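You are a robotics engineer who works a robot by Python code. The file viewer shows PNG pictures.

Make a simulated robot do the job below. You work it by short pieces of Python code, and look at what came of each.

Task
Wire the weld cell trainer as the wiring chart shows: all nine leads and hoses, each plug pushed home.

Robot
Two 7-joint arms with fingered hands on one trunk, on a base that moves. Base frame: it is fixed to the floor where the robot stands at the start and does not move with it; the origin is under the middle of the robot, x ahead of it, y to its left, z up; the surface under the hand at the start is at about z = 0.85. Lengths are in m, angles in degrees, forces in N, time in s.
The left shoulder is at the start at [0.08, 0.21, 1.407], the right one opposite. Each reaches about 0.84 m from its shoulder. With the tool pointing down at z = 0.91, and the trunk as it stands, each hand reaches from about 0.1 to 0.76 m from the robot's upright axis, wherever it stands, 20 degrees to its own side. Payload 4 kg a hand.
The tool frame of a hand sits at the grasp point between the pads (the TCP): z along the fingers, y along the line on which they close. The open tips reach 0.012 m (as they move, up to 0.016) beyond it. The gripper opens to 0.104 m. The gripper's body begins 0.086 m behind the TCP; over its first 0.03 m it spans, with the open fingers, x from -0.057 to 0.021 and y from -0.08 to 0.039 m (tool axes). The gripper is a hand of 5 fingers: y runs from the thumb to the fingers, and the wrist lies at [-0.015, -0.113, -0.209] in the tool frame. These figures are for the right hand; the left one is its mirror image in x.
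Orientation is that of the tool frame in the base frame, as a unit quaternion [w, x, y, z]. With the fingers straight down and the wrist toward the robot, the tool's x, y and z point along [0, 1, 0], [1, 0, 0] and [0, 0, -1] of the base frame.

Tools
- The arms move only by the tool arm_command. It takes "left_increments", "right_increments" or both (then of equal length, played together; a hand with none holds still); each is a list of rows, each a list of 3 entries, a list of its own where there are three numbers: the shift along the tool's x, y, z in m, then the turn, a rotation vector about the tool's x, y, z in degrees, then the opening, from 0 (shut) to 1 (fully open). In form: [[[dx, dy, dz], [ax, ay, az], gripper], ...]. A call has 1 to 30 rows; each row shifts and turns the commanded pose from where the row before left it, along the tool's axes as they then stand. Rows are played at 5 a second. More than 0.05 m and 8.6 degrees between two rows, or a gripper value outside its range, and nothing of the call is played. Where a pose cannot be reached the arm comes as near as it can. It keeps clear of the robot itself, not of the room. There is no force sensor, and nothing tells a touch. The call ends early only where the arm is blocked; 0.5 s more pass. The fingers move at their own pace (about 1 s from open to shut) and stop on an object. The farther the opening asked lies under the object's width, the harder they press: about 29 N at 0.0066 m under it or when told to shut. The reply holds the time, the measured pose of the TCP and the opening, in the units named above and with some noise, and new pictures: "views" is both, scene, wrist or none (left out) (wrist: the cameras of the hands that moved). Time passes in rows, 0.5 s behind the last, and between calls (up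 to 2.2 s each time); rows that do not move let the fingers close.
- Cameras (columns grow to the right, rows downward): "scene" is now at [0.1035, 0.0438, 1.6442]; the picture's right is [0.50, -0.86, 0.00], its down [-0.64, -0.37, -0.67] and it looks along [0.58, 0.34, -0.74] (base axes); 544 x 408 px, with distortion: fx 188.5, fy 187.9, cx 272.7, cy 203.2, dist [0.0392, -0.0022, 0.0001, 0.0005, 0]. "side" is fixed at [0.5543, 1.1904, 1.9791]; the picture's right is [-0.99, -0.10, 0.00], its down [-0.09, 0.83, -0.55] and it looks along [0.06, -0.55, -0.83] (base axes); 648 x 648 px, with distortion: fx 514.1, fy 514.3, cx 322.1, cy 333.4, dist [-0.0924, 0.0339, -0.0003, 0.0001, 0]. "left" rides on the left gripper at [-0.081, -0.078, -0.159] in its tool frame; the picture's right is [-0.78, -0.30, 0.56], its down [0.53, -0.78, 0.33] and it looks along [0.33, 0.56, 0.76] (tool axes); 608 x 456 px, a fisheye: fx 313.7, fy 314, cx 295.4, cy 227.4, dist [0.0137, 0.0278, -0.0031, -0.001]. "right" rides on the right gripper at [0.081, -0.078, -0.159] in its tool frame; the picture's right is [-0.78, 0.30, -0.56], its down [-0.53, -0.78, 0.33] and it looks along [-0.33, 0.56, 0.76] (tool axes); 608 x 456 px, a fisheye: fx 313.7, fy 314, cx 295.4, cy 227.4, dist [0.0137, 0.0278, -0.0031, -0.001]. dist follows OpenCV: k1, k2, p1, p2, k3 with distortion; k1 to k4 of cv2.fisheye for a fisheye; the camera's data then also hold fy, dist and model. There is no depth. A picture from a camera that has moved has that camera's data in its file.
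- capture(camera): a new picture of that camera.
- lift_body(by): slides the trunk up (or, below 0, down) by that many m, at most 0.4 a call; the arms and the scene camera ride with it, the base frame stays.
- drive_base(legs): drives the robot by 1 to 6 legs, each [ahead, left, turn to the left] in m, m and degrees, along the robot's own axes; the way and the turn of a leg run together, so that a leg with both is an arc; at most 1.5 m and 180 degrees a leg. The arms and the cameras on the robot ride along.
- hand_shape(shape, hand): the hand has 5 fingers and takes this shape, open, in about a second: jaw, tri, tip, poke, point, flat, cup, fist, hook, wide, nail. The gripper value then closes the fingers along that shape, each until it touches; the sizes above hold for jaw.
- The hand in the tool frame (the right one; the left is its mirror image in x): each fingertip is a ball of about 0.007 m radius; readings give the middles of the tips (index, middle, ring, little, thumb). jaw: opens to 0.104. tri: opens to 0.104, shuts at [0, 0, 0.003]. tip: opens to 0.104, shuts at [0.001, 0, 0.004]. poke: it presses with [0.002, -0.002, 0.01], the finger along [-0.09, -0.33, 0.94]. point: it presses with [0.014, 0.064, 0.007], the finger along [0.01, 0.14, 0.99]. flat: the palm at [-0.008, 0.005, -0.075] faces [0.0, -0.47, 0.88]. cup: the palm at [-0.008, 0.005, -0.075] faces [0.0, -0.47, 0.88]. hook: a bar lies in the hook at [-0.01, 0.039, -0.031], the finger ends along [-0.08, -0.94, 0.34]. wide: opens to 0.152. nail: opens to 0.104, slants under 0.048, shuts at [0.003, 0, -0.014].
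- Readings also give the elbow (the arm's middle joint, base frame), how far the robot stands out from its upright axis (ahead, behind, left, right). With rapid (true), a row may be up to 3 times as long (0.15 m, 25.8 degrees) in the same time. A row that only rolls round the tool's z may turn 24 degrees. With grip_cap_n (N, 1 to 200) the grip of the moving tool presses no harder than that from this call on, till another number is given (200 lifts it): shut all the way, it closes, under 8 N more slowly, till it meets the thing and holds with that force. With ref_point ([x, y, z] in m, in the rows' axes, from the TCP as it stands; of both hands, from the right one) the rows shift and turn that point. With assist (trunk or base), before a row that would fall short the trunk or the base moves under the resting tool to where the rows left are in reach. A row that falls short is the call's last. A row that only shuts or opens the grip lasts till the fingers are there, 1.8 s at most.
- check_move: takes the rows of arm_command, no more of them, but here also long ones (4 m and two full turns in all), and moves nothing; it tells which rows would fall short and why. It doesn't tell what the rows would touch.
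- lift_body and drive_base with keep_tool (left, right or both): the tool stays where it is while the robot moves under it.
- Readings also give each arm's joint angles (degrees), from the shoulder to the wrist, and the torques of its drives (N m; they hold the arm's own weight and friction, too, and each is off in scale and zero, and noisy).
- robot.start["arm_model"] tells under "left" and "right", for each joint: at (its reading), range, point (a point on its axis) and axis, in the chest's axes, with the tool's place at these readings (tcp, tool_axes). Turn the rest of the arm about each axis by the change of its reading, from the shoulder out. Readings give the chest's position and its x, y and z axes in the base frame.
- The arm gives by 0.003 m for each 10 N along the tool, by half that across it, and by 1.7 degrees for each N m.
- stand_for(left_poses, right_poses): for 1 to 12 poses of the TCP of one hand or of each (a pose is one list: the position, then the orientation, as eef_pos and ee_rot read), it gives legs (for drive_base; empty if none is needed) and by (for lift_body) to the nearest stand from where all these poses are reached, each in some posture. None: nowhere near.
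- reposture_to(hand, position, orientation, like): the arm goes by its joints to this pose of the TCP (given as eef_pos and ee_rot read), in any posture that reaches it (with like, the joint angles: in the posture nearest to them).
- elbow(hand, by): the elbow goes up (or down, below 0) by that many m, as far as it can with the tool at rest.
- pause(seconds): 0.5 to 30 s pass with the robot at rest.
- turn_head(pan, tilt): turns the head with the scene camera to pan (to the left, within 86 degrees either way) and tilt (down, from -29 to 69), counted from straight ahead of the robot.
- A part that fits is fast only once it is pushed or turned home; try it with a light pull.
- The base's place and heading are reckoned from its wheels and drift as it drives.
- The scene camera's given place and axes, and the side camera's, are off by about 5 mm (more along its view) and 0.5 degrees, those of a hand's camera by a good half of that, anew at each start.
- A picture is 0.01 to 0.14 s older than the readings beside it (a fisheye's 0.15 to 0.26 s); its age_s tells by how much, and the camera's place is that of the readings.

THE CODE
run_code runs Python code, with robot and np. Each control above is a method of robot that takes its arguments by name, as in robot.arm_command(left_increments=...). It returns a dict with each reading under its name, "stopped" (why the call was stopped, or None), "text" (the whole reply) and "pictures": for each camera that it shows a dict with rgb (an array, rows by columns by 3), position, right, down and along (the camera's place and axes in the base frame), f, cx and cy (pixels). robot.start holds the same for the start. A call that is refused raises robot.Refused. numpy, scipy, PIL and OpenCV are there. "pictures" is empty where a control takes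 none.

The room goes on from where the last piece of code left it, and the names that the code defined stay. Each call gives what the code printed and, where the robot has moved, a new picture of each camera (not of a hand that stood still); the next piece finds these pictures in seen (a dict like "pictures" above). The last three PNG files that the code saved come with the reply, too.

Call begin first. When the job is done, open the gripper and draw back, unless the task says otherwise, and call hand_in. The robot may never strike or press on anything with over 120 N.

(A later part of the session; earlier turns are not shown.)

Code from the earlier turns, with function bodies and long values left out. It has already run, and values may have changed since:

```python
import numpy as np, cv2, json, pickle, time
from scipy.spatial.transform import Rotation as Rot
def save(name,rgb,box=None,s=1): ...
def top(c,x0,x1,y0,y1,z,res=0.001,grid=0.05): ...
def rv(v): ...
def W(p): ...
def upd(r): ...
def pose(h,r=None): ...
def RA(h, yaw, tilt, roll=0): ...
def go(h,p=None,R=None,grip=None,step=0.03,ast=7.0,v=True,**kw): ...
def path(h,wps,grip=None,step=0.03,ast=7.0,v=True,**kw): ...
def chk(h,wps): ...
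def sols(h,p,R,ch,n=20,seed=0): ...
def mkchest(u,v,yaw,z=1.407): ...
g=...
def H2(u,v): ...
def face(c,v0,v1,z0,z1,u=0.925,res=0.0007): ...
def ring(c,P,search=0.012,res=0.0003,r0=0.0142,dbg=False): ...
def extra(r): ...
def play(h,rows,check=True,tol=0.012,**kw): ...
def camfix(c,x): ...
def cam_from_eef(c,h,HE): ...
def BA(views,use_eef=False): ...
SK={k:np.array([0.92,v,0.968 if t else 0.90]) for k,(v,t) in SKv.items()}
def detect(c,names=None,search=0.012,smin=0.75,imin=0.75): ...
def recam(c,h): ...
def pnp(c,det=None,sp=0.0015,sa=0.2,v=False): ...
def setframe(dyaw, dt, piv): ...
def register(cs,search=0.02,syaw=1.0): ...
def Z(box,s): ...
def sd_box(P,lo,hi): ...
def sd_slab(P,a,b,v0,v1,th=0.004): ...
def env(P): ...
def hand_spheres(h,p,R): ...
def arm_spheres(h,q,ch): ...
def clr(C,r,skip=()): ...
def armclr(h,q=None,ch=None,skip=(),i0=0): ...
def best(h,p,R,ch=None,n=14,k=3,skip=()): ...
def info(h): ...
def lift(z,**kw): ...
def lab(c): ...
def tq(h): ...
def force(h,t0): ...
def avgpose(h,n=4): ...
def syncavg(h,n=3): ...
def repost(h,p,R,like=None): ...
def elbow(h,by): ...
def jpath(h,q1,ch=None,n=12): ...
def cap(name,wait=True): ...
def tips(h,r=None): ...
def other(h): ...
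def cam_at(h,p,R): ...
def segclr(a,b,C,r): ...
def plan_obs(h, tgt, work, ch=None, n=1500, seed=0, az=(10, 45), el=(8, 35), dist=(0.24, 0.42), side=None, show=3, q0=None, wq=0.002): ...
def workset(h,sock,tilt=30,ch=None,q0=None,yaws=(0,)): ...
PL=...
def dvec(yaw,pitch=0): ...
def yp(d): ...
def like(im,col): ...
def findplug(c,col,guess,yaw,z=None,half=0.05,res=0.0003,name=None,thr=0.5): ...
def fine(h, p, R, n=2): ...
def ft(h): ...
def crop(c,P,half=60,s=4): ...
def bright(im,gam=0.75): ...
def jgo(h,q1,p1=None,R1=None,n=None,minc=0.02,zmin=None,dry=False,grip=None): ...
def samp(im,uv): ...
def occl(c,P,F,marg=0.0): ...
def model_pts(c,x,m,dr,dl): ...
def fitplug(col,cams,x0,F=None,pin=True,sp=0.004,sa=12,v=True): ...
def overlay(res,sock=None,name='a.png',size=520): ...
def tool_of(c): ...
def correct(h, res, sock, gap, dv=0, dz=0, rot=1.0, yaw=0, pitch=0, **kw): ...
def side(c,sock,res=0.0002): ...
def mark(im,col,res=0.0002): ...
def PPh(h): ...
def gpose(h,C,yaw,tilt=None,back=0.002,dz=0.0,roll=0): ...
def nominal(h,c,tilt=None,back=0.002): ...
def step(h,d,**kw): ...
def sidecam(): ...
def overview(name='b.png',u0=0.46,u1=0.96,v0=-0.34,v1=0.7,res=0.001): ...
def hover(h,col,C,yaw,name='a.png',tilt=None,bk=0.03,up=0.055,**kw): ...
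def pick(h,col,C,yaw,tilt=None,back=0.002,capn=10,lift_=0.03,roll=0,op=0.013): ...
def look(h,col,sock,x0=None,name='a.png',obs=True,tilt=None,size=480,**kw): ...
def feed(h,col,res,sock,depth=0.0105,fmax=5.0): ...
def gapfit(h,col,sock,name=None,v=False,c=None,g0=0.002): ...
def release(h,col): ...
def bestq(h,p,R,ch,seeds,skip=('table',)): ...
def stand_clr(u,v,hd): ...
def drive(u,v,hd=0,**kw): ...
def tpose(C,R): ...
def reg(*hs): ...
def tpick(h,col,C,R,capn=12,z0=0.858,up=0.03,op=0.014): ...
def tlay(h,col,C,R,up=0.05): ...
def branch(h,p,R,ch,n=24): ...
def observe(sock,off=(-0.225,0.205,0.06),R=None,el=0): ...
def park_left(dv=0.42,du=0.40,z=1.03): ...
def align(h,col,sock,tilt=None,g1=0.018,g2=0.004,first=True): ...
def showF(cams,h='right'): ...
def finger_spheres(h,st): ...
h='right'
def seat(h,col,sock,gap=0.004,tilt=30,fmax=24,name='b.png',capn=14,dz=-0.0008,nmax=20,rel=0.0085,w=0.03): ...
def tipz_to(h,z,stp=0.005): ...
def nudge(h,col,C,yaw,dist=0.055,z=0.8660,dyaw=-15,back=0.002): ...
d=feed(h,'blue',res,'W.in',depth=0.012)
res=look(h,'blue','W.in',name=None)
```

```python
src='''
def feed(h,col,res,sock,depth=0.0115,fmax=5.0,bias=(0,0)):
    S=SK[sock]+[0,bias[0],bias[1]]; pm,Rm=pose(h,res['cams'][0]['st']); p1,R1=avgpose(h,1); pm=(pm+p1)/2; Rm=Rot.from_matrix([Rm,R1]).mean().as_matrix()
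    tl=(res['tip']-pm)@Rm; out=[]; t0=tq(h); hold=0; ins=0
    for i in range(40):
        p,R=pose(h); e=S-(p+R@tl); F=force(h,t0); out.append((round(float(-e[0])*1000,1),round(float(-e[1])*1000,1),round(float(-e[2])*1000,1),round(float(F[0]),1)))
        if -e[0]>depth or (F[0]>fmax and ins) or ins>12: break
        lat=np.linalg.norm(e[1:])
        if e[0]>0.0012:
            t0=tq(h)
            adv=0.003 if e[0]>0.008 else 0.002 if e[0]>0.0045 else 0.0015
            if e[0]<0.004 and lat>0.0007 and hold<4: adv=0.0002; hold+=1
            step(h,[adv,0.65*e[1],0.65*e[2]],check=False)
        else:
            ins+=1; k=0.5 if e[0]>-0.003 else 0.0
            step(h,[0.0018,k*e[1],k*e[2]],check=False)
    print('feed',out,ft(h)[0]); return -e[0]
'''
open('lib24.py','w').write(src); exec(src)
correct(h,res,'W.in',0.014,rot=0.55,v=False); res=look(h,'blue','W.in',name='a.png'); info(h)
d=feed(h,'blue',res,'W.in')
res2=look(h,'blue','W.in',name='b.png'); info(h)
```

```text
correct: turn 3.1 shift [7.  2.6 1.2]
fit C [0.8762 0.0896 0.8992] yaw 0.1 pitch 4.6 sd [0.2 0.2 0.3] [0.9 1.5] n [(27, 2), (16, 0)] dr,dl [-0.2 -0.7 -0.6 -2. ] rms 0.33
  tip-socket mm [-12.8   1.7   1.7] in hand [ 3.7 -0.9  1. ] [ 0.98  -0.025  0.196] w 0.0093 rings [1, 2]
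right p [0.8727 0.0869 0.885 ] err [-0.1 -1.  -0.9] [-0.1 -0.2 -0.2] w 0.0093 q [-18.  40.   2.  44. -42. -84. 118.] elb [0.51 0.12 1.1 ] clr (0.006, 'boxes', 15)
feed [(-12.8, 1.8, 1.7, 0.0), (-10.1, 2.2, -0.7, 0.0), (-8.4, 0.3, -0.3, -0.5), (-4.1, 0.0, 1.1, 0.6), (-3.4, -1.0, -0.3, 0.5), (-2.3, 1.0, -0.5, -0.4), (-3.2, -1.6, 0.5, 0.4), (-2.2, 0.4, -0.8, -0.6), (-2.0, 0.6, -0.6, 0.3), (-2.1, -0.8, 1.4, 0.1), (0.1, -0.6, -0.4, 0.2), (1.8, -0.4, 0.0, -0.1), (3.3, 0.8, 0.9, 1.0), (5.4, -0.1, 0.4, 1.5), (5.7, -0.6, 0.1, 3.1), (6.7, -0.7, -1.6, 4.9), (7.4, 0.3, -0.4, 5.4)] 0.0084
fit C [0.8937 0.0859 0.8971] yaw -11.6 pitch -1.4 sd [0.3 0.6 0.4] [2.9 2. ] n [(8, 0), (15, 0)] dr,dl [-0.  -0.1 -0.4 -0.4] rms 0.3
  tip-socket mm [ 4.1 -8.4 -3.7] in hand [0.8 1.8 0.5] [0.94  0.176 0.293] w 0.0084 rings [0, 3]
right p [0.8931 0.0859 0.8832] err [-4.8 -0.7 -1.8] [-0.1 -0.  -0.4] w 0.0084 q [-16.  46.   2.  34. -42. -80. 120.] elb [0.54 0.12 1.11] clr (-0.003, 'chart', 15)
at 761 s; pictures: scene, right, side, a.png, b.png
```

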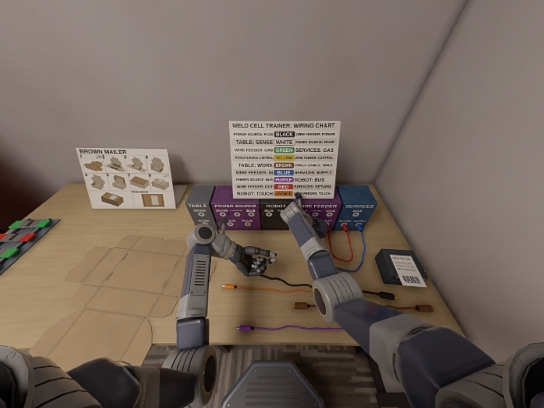

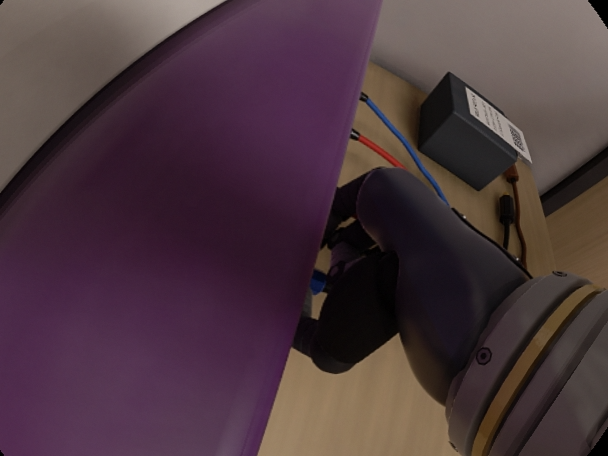

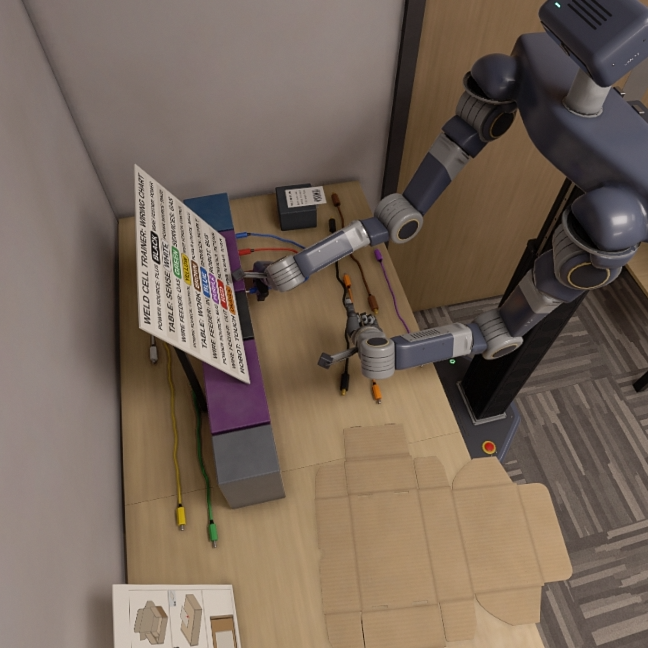

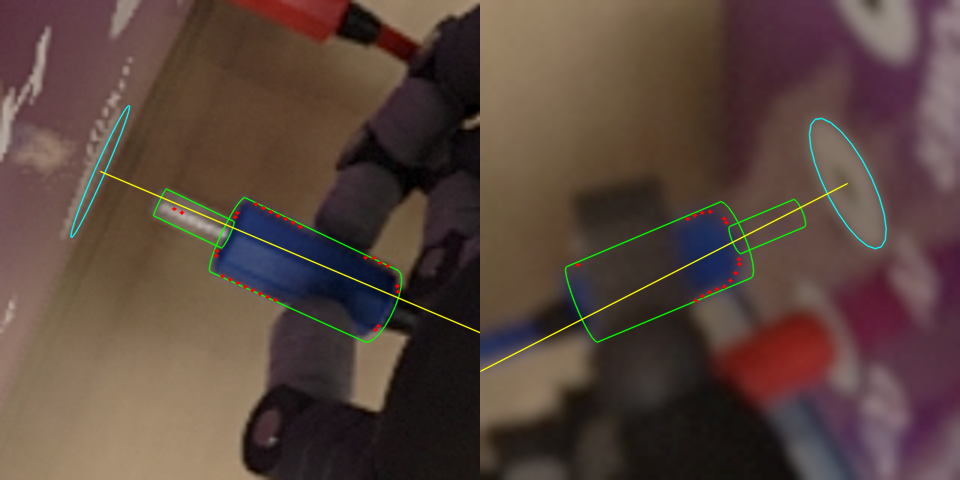

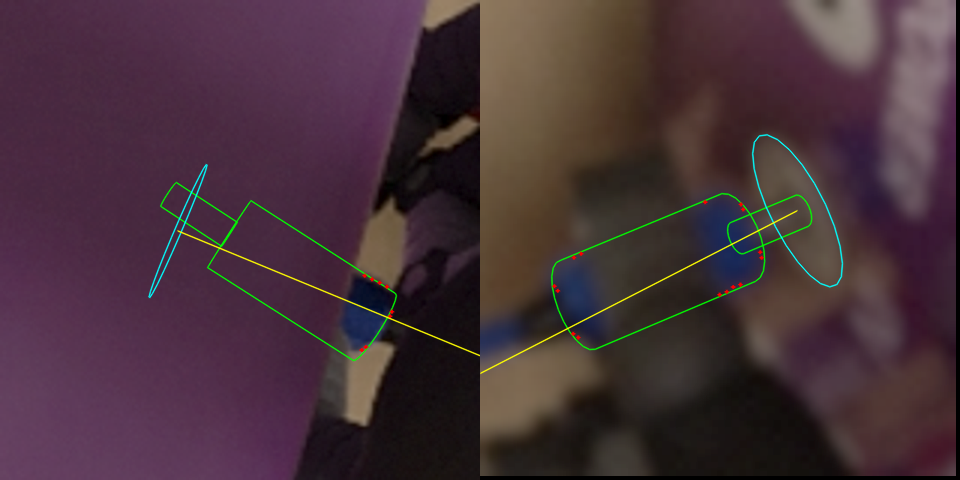

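```python
cs=[]
for el in [30,-1]:
    observe('W.in',el=el); cs.append(pnp(cap('left'),v=True))
r_=fitplug('blue',cs,np.r_[0.892,0.088,0.899,0,3],finger_spheres(h,g.st),pin=False,sa=5); print((r_['tip']-SK['W.in'])*1000); overlay(r_,'W.in','a.png')
save('b.png',np.hstack([bright(crop(c,SK['W.in']-[0.015,0,0],36,7)[0],0.6) for c in cs]))
```

```text
left p [0.6947 0.2349 1.0552] err [-0.3 -0.6  0.8] [-0.2 -0.2  0.2] w 0.0087 q [ -30.   26.   23.   94.   32. -114.  118.] elb [0.44 0.42 1.06] clr (0.153, 'table', 23)
pnp n 3 rms 0.061 dp mm [-0.3  0.7 -2. ] da [-0.29 -0.09 -0.14]
way: clearance (0.044, 'table', 1) to other arm 0.043 lowest 0.956
left p [0.6934 0.2931 0.9563] err [-1.6 -0.9 -0.1] [-0.  -0.3  0.2] w 0.0087 q [ -19.   17.   35.   65.   56. -104.   81.] elb [0.41 0.45 1.05] clr (0.078, 'table', 12)
pnp n 3 rms 0.006 dp mm [-0.7 -0.5 -0.4] da [ 0.07 -0.01 -0.09]
fit C [0.8952 0.0933 0.8994] yaw -3.6 pitch 2.3 sd [0.4 1.4 0.4] [5.6 1.7] n [(13, 0), (16, 0)] dr,dl [-3.  -0.2 -0.3 -0.8] rms 0.93
[6.2627 3.3434 0.6788]
at 766 s; pictures: scene, left, side, a.png, b.png
```

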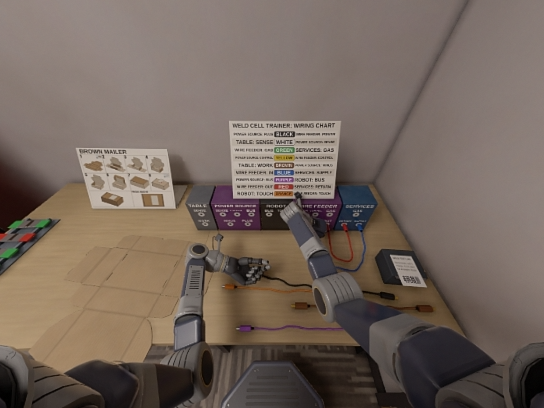

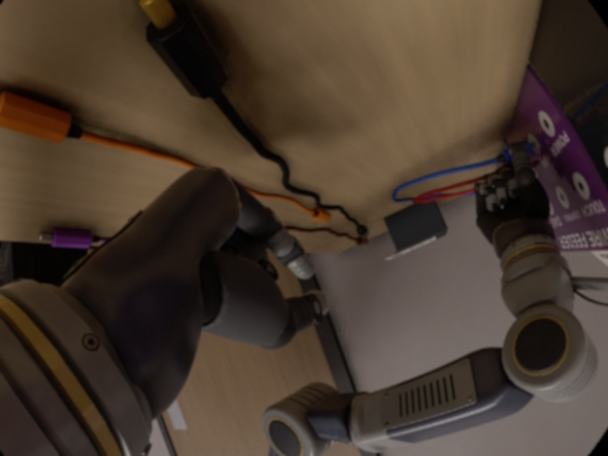

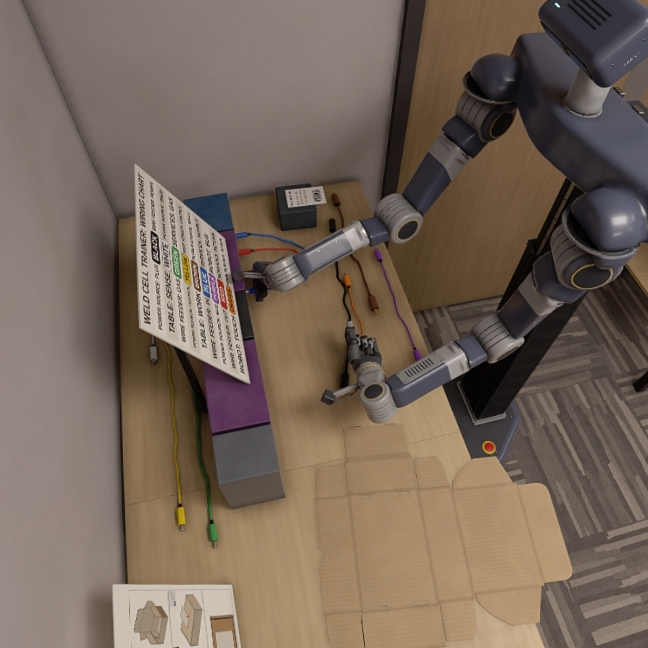

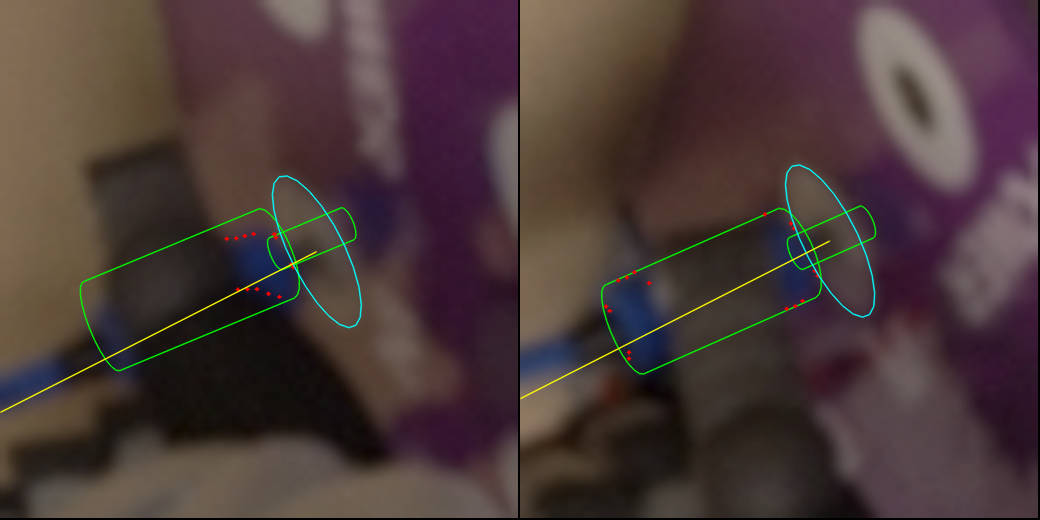

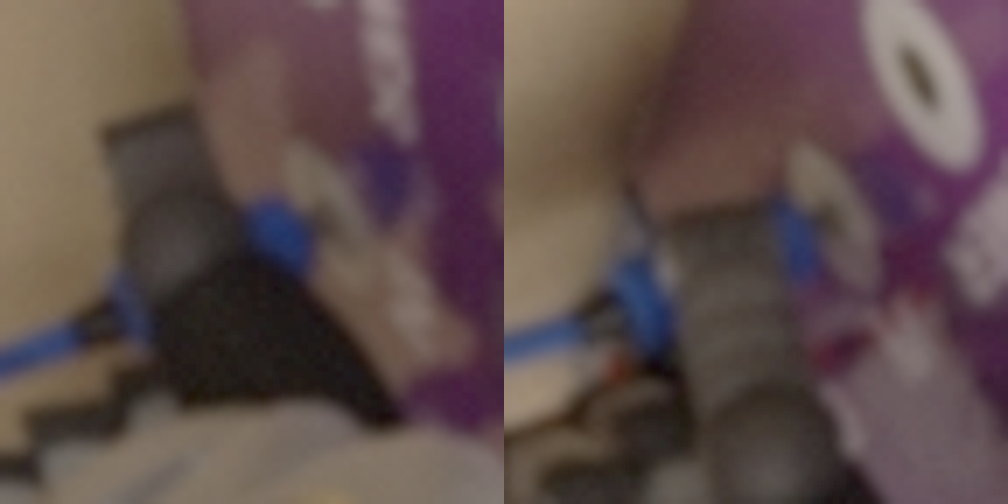

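```python
def lean(h,deg,adv=0.0):
    p,R=g.cmd[h]; f=np.array(g.st[h+'_fingertips']); pin_=p+R@((f[0]+f[4])/2); Q=rv([0,-deg,0])
    go(h,pin_+Q@(p-pin_)+[adv,0,0],Q@R,ast=1.5,step=0.004,check=False)
lean(h,7); print(ft(h)[0])
t0=tq(h)
for i in range(2):
    step(h,[0.002,0,0],check=False); print(pose(h)[0],force(h,t0).round(1),ft(h)[0])
observe('W.in',el=10)
g.inhand=None; res2=look(h,'blue','W.in',name='a.png',x0=np.r_[0.895,0.088,0.8995,0,1],pin=False)
```

```text
right p [0.8967 0.0854 0.8837] err [-2.9 -1.2 -1.6] [ 0.1  0.1 -0.3] w 0.0085 q [-17.  40.   1.  41. -44. -77. 124.] elb [0.52 0.12 1.1 ] clr (0.007, 'boxes', 15)
0.0085
[0.8971 0.085  0.8838] [ 1.3 -0.9 -0.2] 0.0085
[0.8979 0.0854 0.8826] [ 2.8 -0.2  0.3] 0.0086
left p [0.6935 0.2777 0.9949] err [-1.5 -1.8  0.2] [ 0.2 -0.2 -0. ] w 0.0087 q [ -23.   17.   32.   81.   50. -106.   96.] elb [0.4  0.44 1.05] clr (0.102, 'boxes', 15)
fit C [0.8973 0.0886 0.8981] yaw 2.4 pitch 8.1 sd [0.1 0.1 0.2] [0.7 1.2] n [(27, 0), (19, 0)] dr,dl [-0.3 -0.8 -0.7 -0.7] rms 0.36
  tip-socket mm [8.1 1.8 2.5] in hand [ 1.6 -1.4 -1.2] [ 0.965 -0.067  0.252] w 0.0085 rings [1, 3]
at 769 s; pictures: scene, right, left, side, a.png
```

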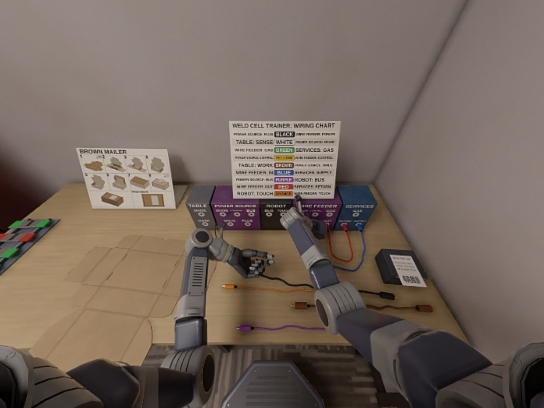

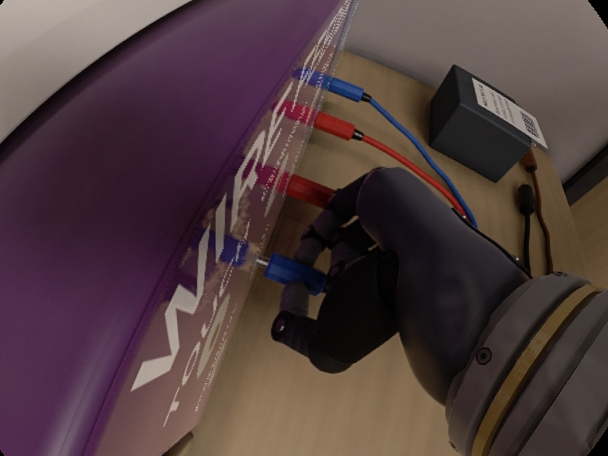

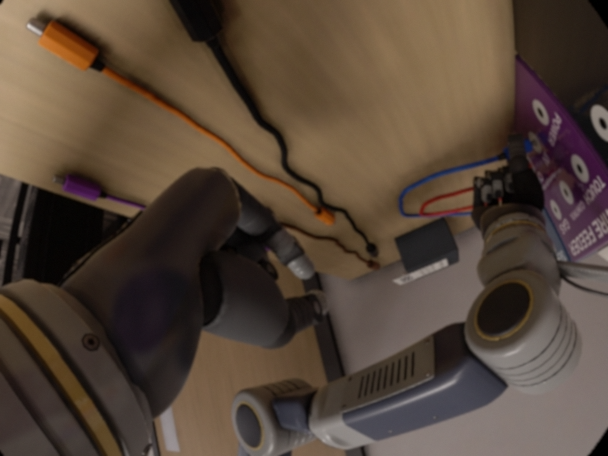

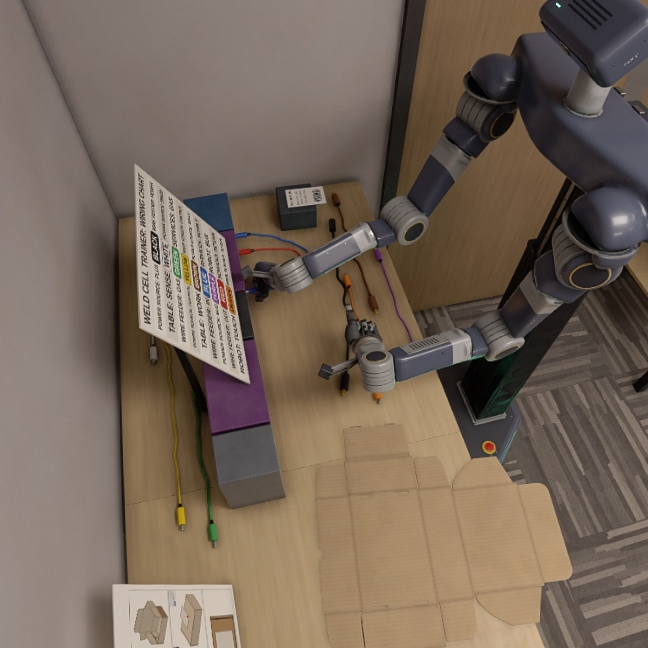

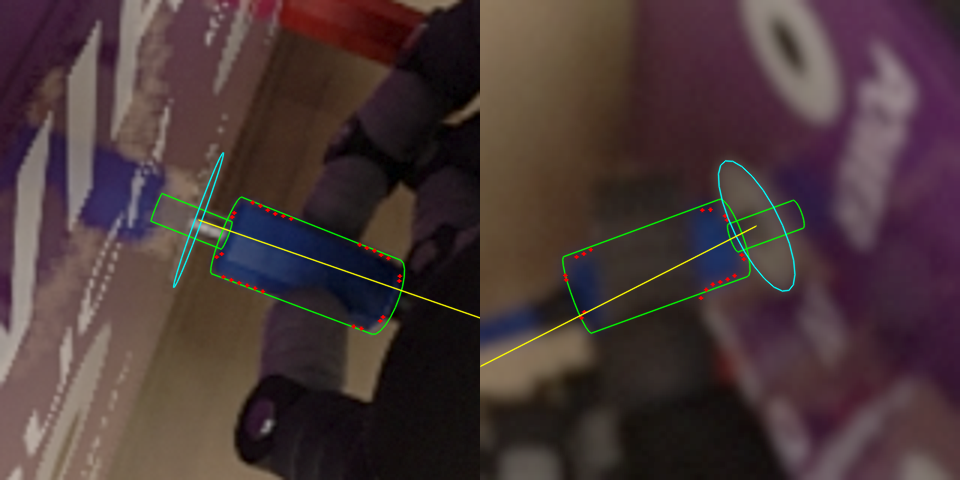

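```python
step(h,[0.0,0,0.003],check=False); step(h,[0.002,0,0],check=False); print(pose(h)[0],ft(h)[0]); step(h,[-0.002,0,0],check=False); release(h,'blue')
gp,_=gapfit(h,'blue','W.in','a.png',v=True,g0=0.005); print(gp)
if 2<gp<8: seat(h,'blue','W.in',gap=gp/1000)
```

```text
[0.9004 0.0862 0.8863] 0.0084
fit C [0.8979 0.0883 0.9   ] yaw 0.2 pitch -0.6 sd [0.1 0.2 0.4] [0.8 1.8] n [(46, 0)] dr,dl [-0.3 -0.2] rms 0.15
5.2
seat [(0.8, 3.2), (2.4, 2.8), (2.9, 5.1), (2.5, 7.0), (3.3, 7.5), (3.6, 10.9, 5.1), (2.5, 12.4, 5.0), (2.8, 13.5, 4.4), (2.9, 16.5, 4.4), (4.4, 19.4, 4.7), (4.5, 21.8, 4.6), (4.7, 21.6, 4.5), (4.2, 23.8, 4.4), (4.4, 28.2, 4.3)] w 0.0027 0.0052
gap pushed 4.3 after 3.4
at 800 s; pictures: scene, right, side, a.png, b.png
```

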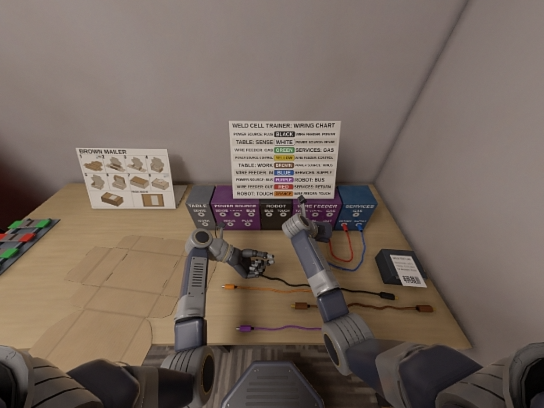

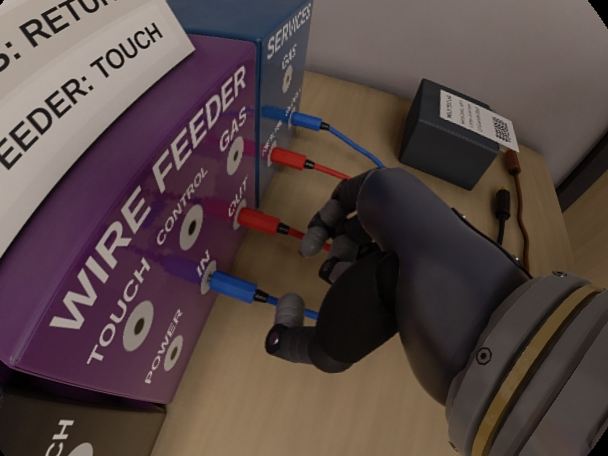

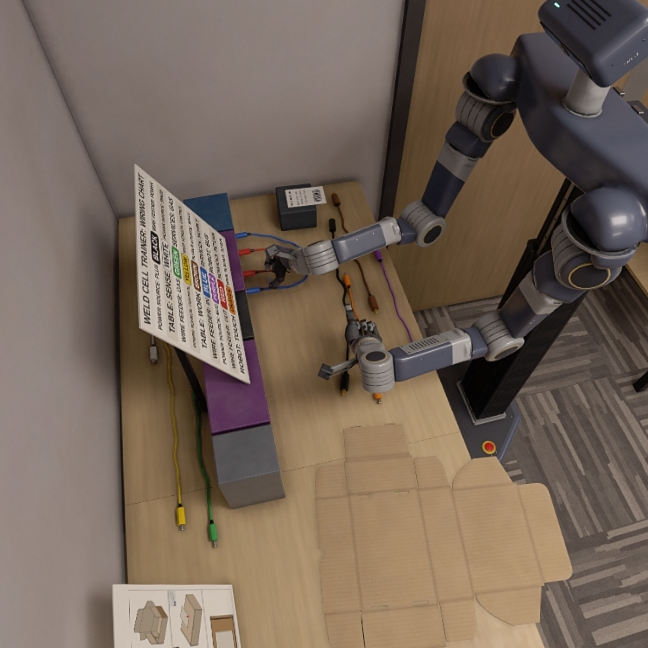

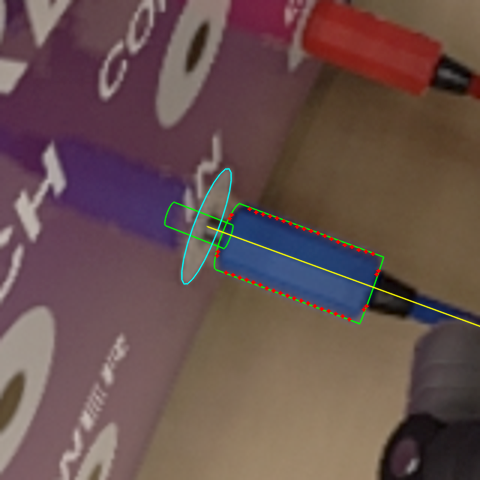

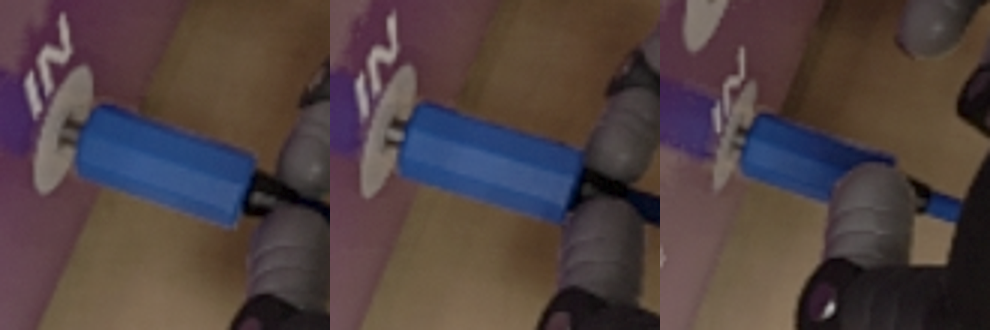

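```python
src='''
def avgtq(h,n=2):
    ts=[tq(h)]
    for i in range(n-1): upd(robot.pause(seconds=0.5)); ts.append(tq(h))
    return np.mean(ts,0)
def seat(h,col,sock,gap=0.004,tilt=30,fmax=24,name='b.png',capn=14,dz=0.0,nmax=20,rel=0.0085,w=0.03,ff=(0.2,0.35),kf=0.00022):
    m=PL[col]; S=SK[sock]; P=S+[-(m['L']+gap+rel),0,dz]-g.off*0.7
    go(h,grip=(2*m['r']+0.010)/0.104,v=False)
    fine(h,*gpose(h,P+[-0.004,0,0.018],0,tilt,0)); go(h,*gpose(h,P,0,tilt,0),step=0.006,v=False); t0=avgtq(h,3)
    go(h,grip=w,grip_cap_n=capn,v=False); p0=pose(h)[0]; c0=g.cmd[h][0].copy(); out=[]; w0=ft(h)[0]; ims=[]; extra_=0
    c=pnp(cap(h)); ims.append(bright(crop(c,S-[0.022,0,0],55,3)[0])); gl=gap*1000; F=force(h,t0)
    for i in range(nmax):
        k=1.0 if F[0]>2.5 else 0.3
        step(h,[0.002,0.002*ff[0]*k-kf*F[1],0.002*ff[1]*k-kf*F[2]],check=False,tol=0.04); F=force(h,t0); dp=pose(h)[0]-p0; du=dp[0]
        if F[0]>7 or du>gap:
            gl,res=gapfit(h,col,sock,g0=max(0.0005,min(gl/1000,gap)-0.001)); F=(F+force(h,t0))/2
        out.append('dp %s cmd %s F %s gap %.1f'%((dp*1000).round(1),((g.cmd[h][0]-c0)*1000).round(1),F.round(1),gl))
        if gl<1.3 and F[0]>10: extra_+=1
        if F[0]>fmax or du>gap+0.014 or extra_>=2: break
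    print('\\n'.join(out[-g.nout:]),'w',w0,ft(h)[0]); gp,res=gapfit(h,col,sock,g0=max(0.0005,gl/1000)); ims.append(bright(crop(res['cams'][0],S-[0.022,0,0],55,3)[0]))
    go(h,c0+[du+0.001,0,0],check=False,tol=0.04,step=0.004,v=False)
    go(h,grip=(2*m['r']+0.010)/0.104,v=False); step(h,[-0.003,0,0.025]); step(h,[0.012,0,0.012]); syncavg(h,2)
    gp2,res=gapfit(h,col,sock,g0=max(0.0005,gp/1000)); ims.append(bright(crop(res['cams'][0],S-[0.022,0,0],55,3)[0])); print('gap pushed',gp,'after',gp2)
    step(h,[-0.03,0,0.015]); save(name,np.hstack(ims)); return gp2
'''
g.nout=30
open('lib25.py','w').write(src); exec(src)
seat(h,'blue','W.in',gap=0.0042)
```

```text
dp [1.  0.6 0. ] cmd [2.  0.1 0.6] F [ 3.6  0.3 -2.3] gap 4.2
dp [ 2.5 -0.4  1.1] cmd [4.  0.4 1.8] F [ 3.1  1.4 -0.1] gap 4.2
dp [ 2.6 -0.8  1.5] cmd [6.  0.5 2.5] F [5.2 0.8 1.8] gap 4.2
dp [ 2.9 -0.8  1.4] cmd [8.  0.7 2.8] F [7.1 0.9 2.5] gap 3.4
dp [ 5.6 -0.1  1.9] cmd [10.   0.9  2.9] F [6.6 1.2 3.6] gap 0.3
dp [ 5.8 -0.2  1.8] cmd [12.   1.1  2.8] F [8.6 1.1 3.9] gap 0.5
dp [ 6.5 -1.7 -0.2] cmd [14.   1.2  2.7] F [10.4  1.4  5.6] gap 0.4
dp [ 6.4 -1.7 -0.5] cmd [16.   1.3  2.2] F [13.1  1.9  5.3] gap 0.4 w 0.0032 0.0041
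gap pushed 0.4 after 0.4
at 822 s; pictures: scene, right, side, b.png
```

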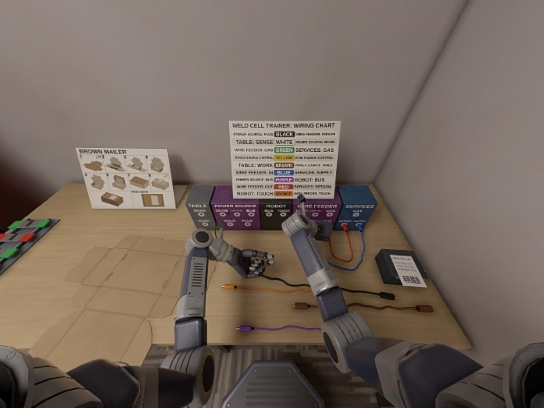

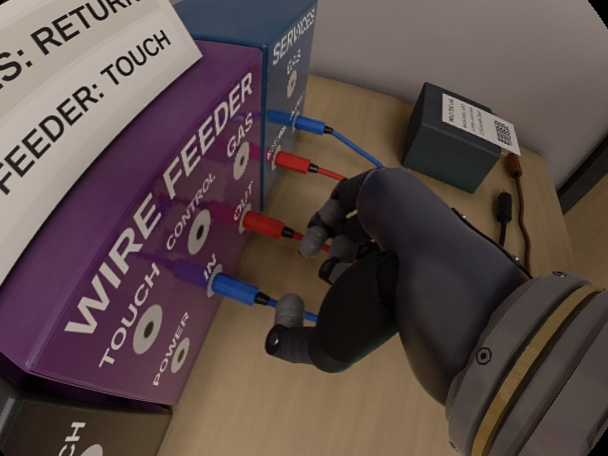

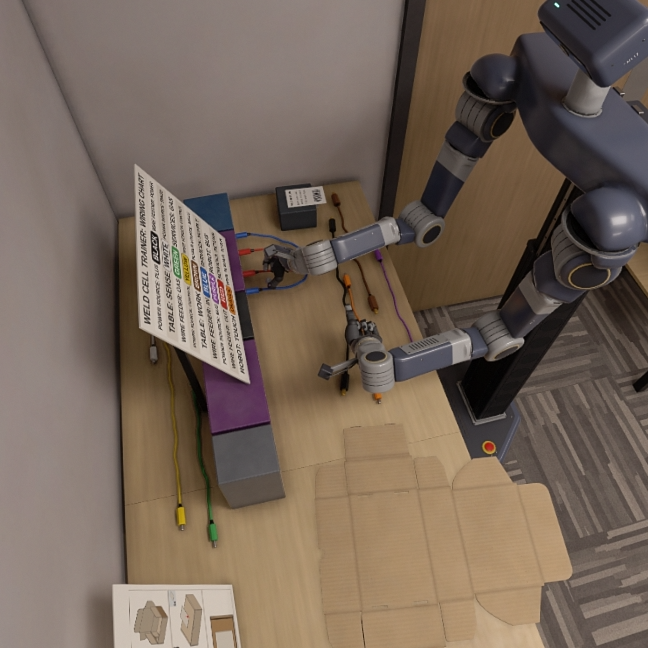

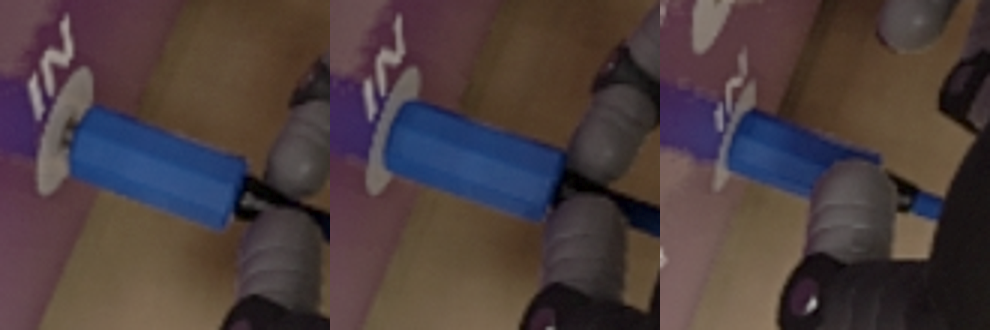

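```python
g.nout=8
go(h,g.cmd[h][0]+[-0.05,0,0.06],v=False); park_left()
go(h,[0.74,0.10,1.0],RA(h,55,24),v=False)
drive(0.255,0.58,0); reg()
fp=hover(h,'black',[0.725,0.39],68)
c=pnp(cap(h)); save('b.png',top(c,0.62,0.86,0.22,0.56,0.856,0.0005))
```

```text
way: clearance (0.133, 'boxes', 15) to other arm 0.109 lowest 1.028
left p [0.6624 0.6928 1.0298] err [-1.1  0.  -0.2] [-0.   0.1  0.1] w 0.0087 q [ 28.  16.  23. 111.  20. -97. -21.] elb [0.4  0.51 1.04] clr (0.148, 'table', 23)
base [0.258  0.5851 0.4956] (0.034, 'leg') []
register n [14] shift mm [-3.  -2.5  0.5] yaw -0.11 rms 0.07
register n [14] shift mm [-0.  0.  0.] yaw 0.0 rms 0.07
base [0.2556 0.5838 0.3913]
right p [0.7138 0.3619 0.9   ] err [-1.8 -2.1  0.9] [ 0.   0.2 -0.3] w 0.0334 q [ -2.  -6.  13. 101.  14. -54.  16.] elb [0.28 0.37 1.04] clr (0.119, 'table', 12)
pnp n 14 rms 0.053 dp mm [-0.1 -0.5 -0.9] da [ 0.02  0.08 -0.01]
black at [0.7242 0.3872 0.8599] yaw 69.8 len 51.7 wid 23.6
at 837 s; pictures: scene, right, left, side, a.png, b.png
```

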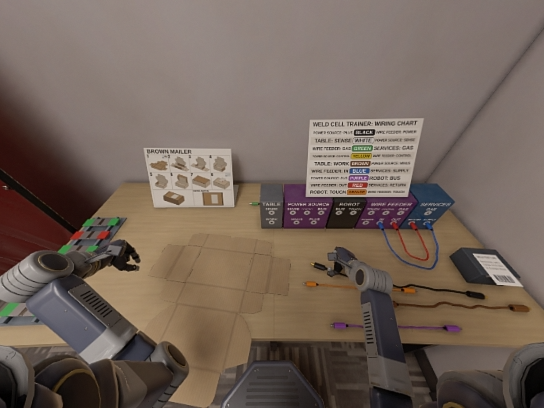

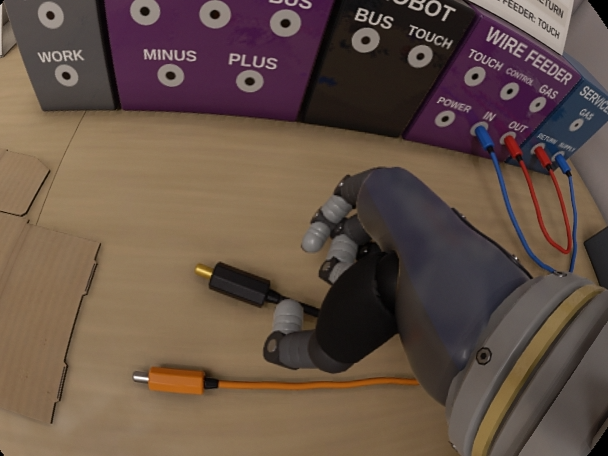

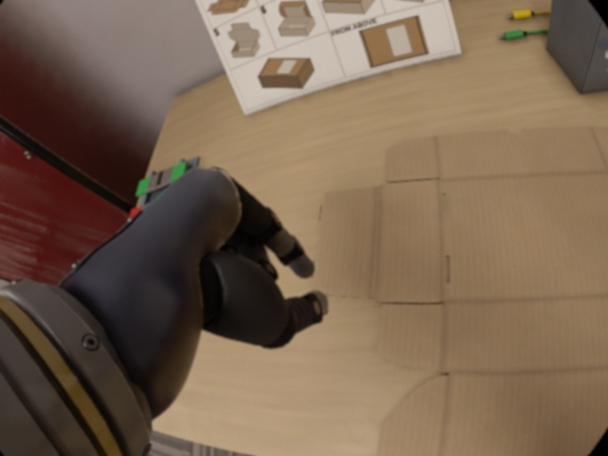

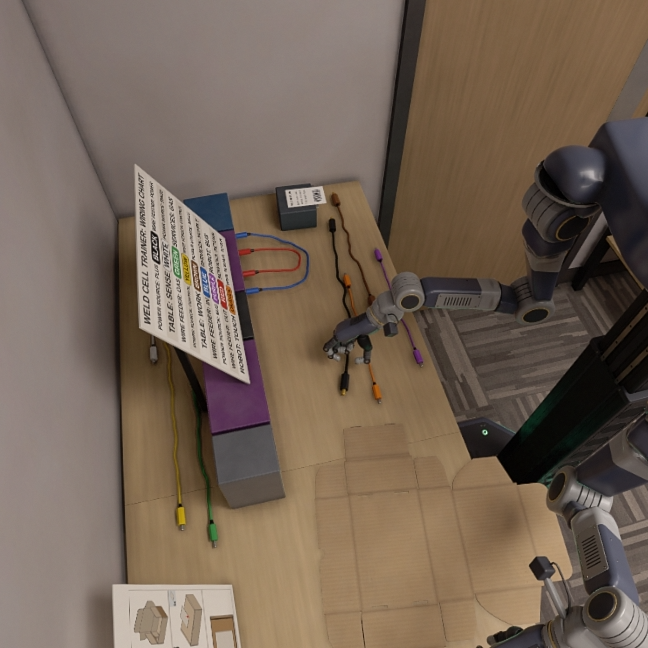

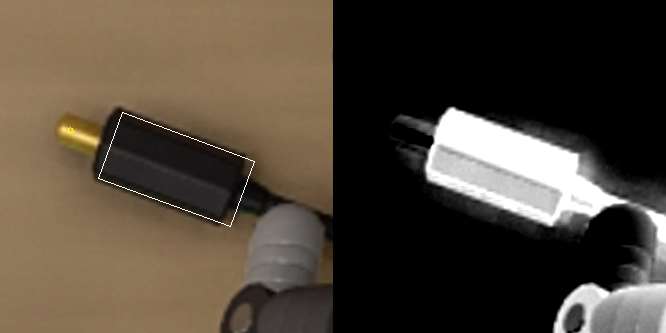

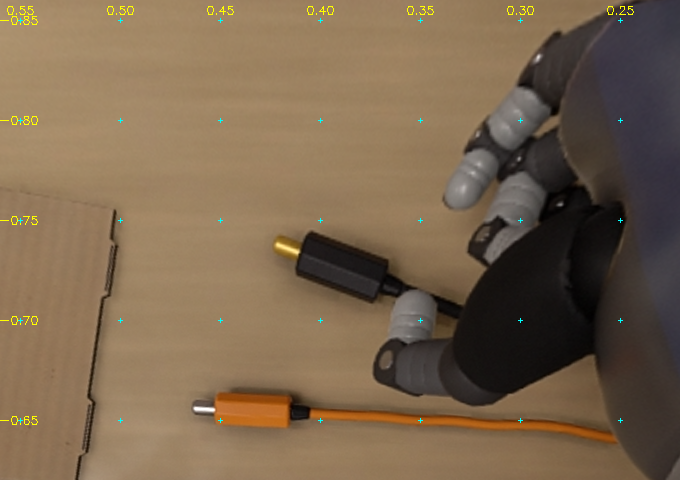

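```python
for k in('black','brown'): PL[k].update(L=0.042,r=0.011,Lp=0.0135,rp=0.005)
C,yaw=fp; C=C+0.0025*dvec(yaw)
pick(h,'black',C,yaw,tilt=26,back=0.005,capn=12)
c=pnp(cap(h)); r_=fitplug('black',[c],nominal(h,c,26,0.005),finger_spheres(h,c['st'])); overlay(r_,None,'a.png')
```

```text
dz 0.0025 tips z [0.861  0.8631] F [ 1.7  0.9 -3.7]
held (0.0142, [0.0033, 0.0138, -0.013], [0.0027, -0.0158, -0.0154])
right p [0.7257 0.3892 0.8763] err [ 0.1  1.2 -1.4] [-0.2  0.1  0.1] w 0.0142 q [ -3.  -6.  12.  95.  18. -48.  14.] elb [0.28 0.37 1.04] clr (0.092, 'table', 12)
lifted (0.0142, [0.0033, 0.0138, -0.013], [0.0027, -0.0158, -0.0154])
fit C [0.7236 0.3932 0.8903] yaw 72.3 pitch -0.2 sd [1.5 2.2 2.9] [0.2 0.6] n [(31, 5)] dr,dl [-0.3  0.6] rms 0.39
at 847 s; pictures: scene, right, side, a.png
```

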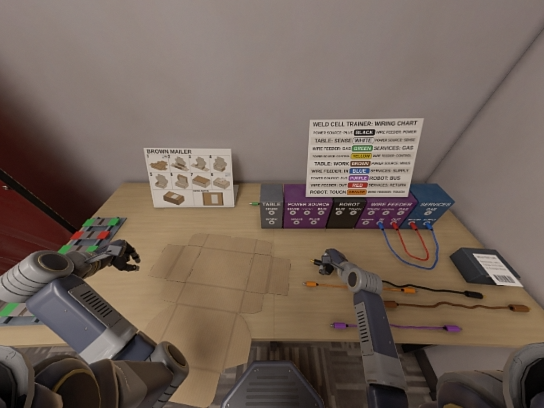

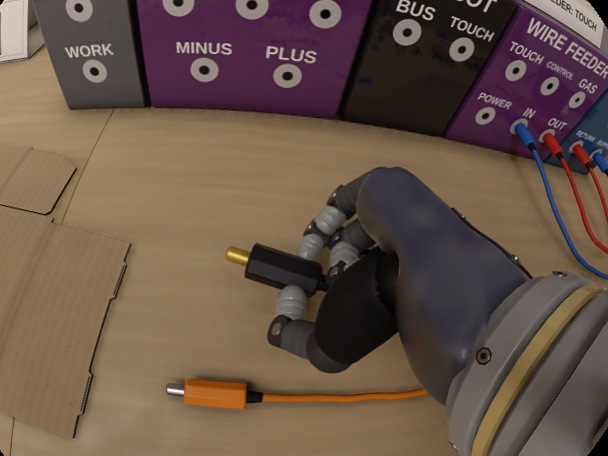

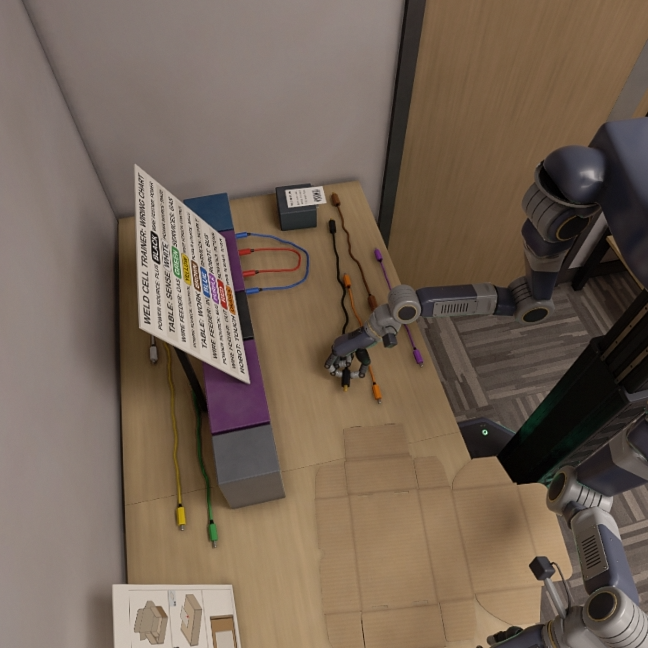

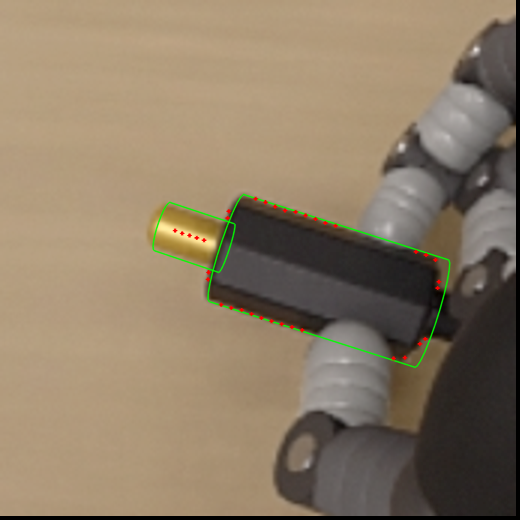

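```python
wps=[gpose(h,[0.77,0.39,0.91],42,26,0),gpose(h,[0.81,0.39,0.91],14,26,0),gpose(h,SK['P.plus']+[-0.070,0,0],0,26,0)]
path(h,wps,step=0.01,ast=3.5); print(ft(h))
observe('P.plus',el=4)
c=pnp(cap(h)); g.inhand=None
res=look(h,'black','P.plus',x0=nominal(h,c,26,0.005))
```

```text
right p [0.8532 0.3911 0.8858] err [-0.2  4.1 -0.5] [-0.   0.2  0.1] w 0.0142 q [-18.  30.  -0.  56. -44. -79. 123.] elb [0.46 0.41 1.07] clr (0.046, 'boxes', 15)
(0.0142, [0.0033, 0.0138, -0.013], [0.0027, -0.0158, -0.0154])
way: clearance (0.065, 'table', 1) to other arm 0.05 lowest 0.974
left p [0.694  0.5867 0.9751] err [-1.  -1.6  0.9] [-0.2  0.2 -0.4] w 0.0087 q [ -13.   17.   23.   71.   57. -102.   90.] elb [0.4  0.77 1.04] clr (0.108, 'table', 12)
fit C [0.8566 0.3897 0.8981] yaw 2.6 pitch -0.5 sd [0.9 0.1 0. ] [0.5 0.7] n [(31, 5), (26, 0)] dr,dl [-0.3  0.5 -1.   0. ] rms 0.5
  tip-socket mm [-29.    3.3  -2.2] in hand [ 6.1 -0.6  3.5] [ 0.896 -0.045  0.441] w 0.0142 rings [6, 5]
at 857 s; pictures: scene, right, left, side, a.png
```

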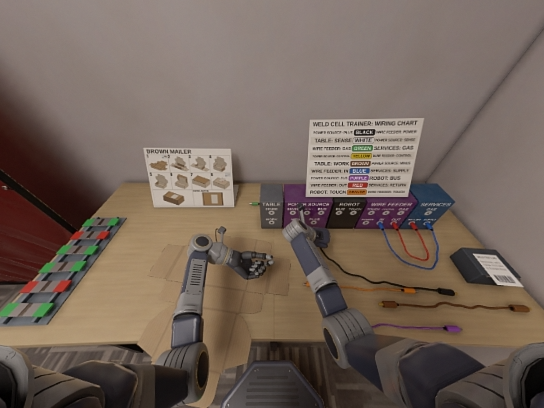

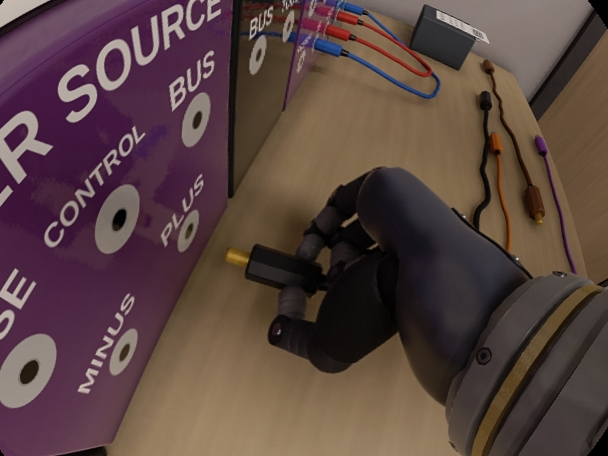

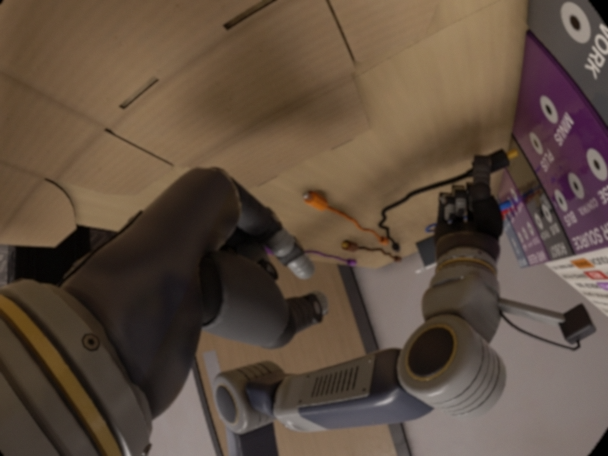

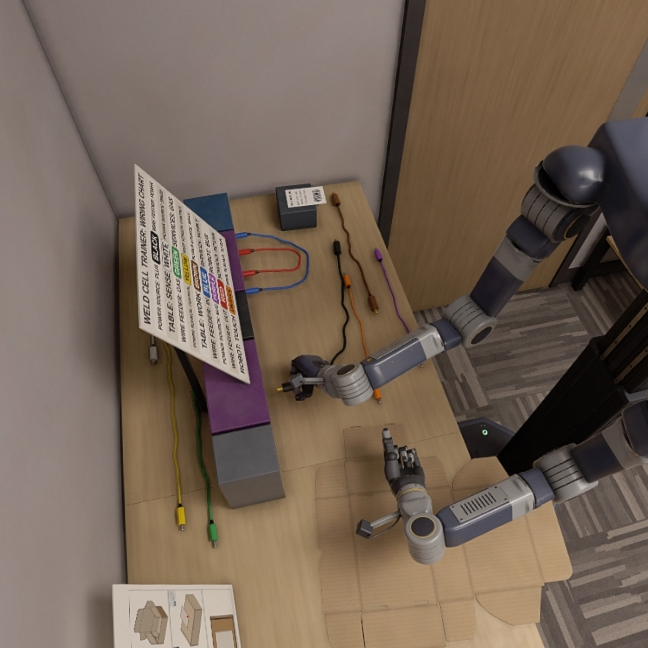

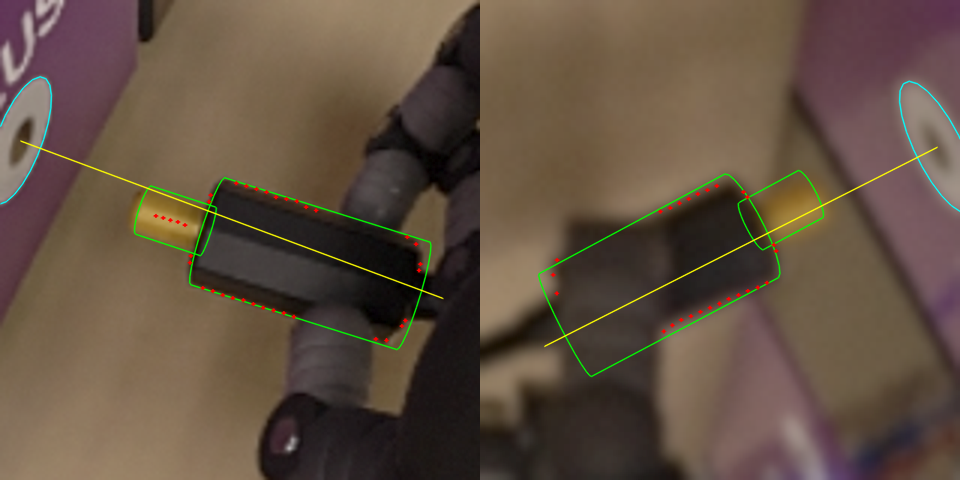

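```python
s=open('lib14.py').read()
old="                elif pin and rng<0.0035 and ppm>1100:\n"
new='''                elif pin and rng<0.0035 and col in('black','brown'):
                    hw=(m['rp']+0.003)*ppm; s=np.arange(-hw,hw+.01,0.25); cl_=samp(IM[i],uv[j]+s[:,None]*nn[j])+4
                    D=(0.5*cl_[:,0]+0.5*cl_[:,1]-cl_[:,2])/cl_.sum(1); b0=max(D[:3].mean(),D[-3:].mean(),0.12); pk=np.percentile(D,85)
                    if pk-b0<0.05: continue
                    k=np.nonzero(D>(pk+b0)/2)[0]; wd=(s[k[-1]]-s[k[0]])/ppm
                    if abs(wd-2*m['rp'])<0.003: off[j]=(s[k[0]]+s[k[-1]])/2; wt[j]=1.3
'''+old
assert old in s; s=s.replace(old,new); s=s[s.index('def fitplug'):s.index('def overlay')]
open('lib26.py','w').write(s); exec(s)
res=look(h,'black','P.plus',name=None)
correct(h,res,'P.plus',0.014,rot=0.9,v=False); res=look(h,'black','P.plus',name='a.png'); info(h)
```

```text
fit C [0.8584 0.3895 0.8975] yaw 5.1 pitch 3.6 sd [0.1 0.1 0.1] [0.3 0.4] n [(31, 5), (27, 5)] dr,dl [-0.3  0.1 -0.8 -0.8] rms 0.22
  tip-socket mm [-27.3   4.6  -0.3] in hand [ 7.5 -0.4  4.9] [ 0.923 -0.087  0.374] w 0.0142 rings [6, 5]
correct: turn 5.6 shift [12.3 -1.3  2.7]
fit C [0.8716 0.3863 0.9002] yaw 1.0 pitch 1.0 sd [0.1 0.1 0.2] [0.3 0.5] n [(31, 5), (26, 5)] dr,dl [-0.4  0.  -0.7 -1.1] rms 0.37
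  tip-socket mm [-13.9  -1.1   0.8] in hand [ 7.4 -0.6  4.8] [ 0.926 -0.088  0.367] w 0.0142 rings [4, 4]
right p [0.865  0.3877 0.8879] err [-0.7  2.1 -1.1] [0.1 0.1 0.5] w 0.0142 q [-17.  36.   1.  48. -44. -82. 124.] elb [0.49 0.42 1.09] clr (0.024, 'boxes', 15)
at 859 s; pictures: scene, right, side, a.png
```

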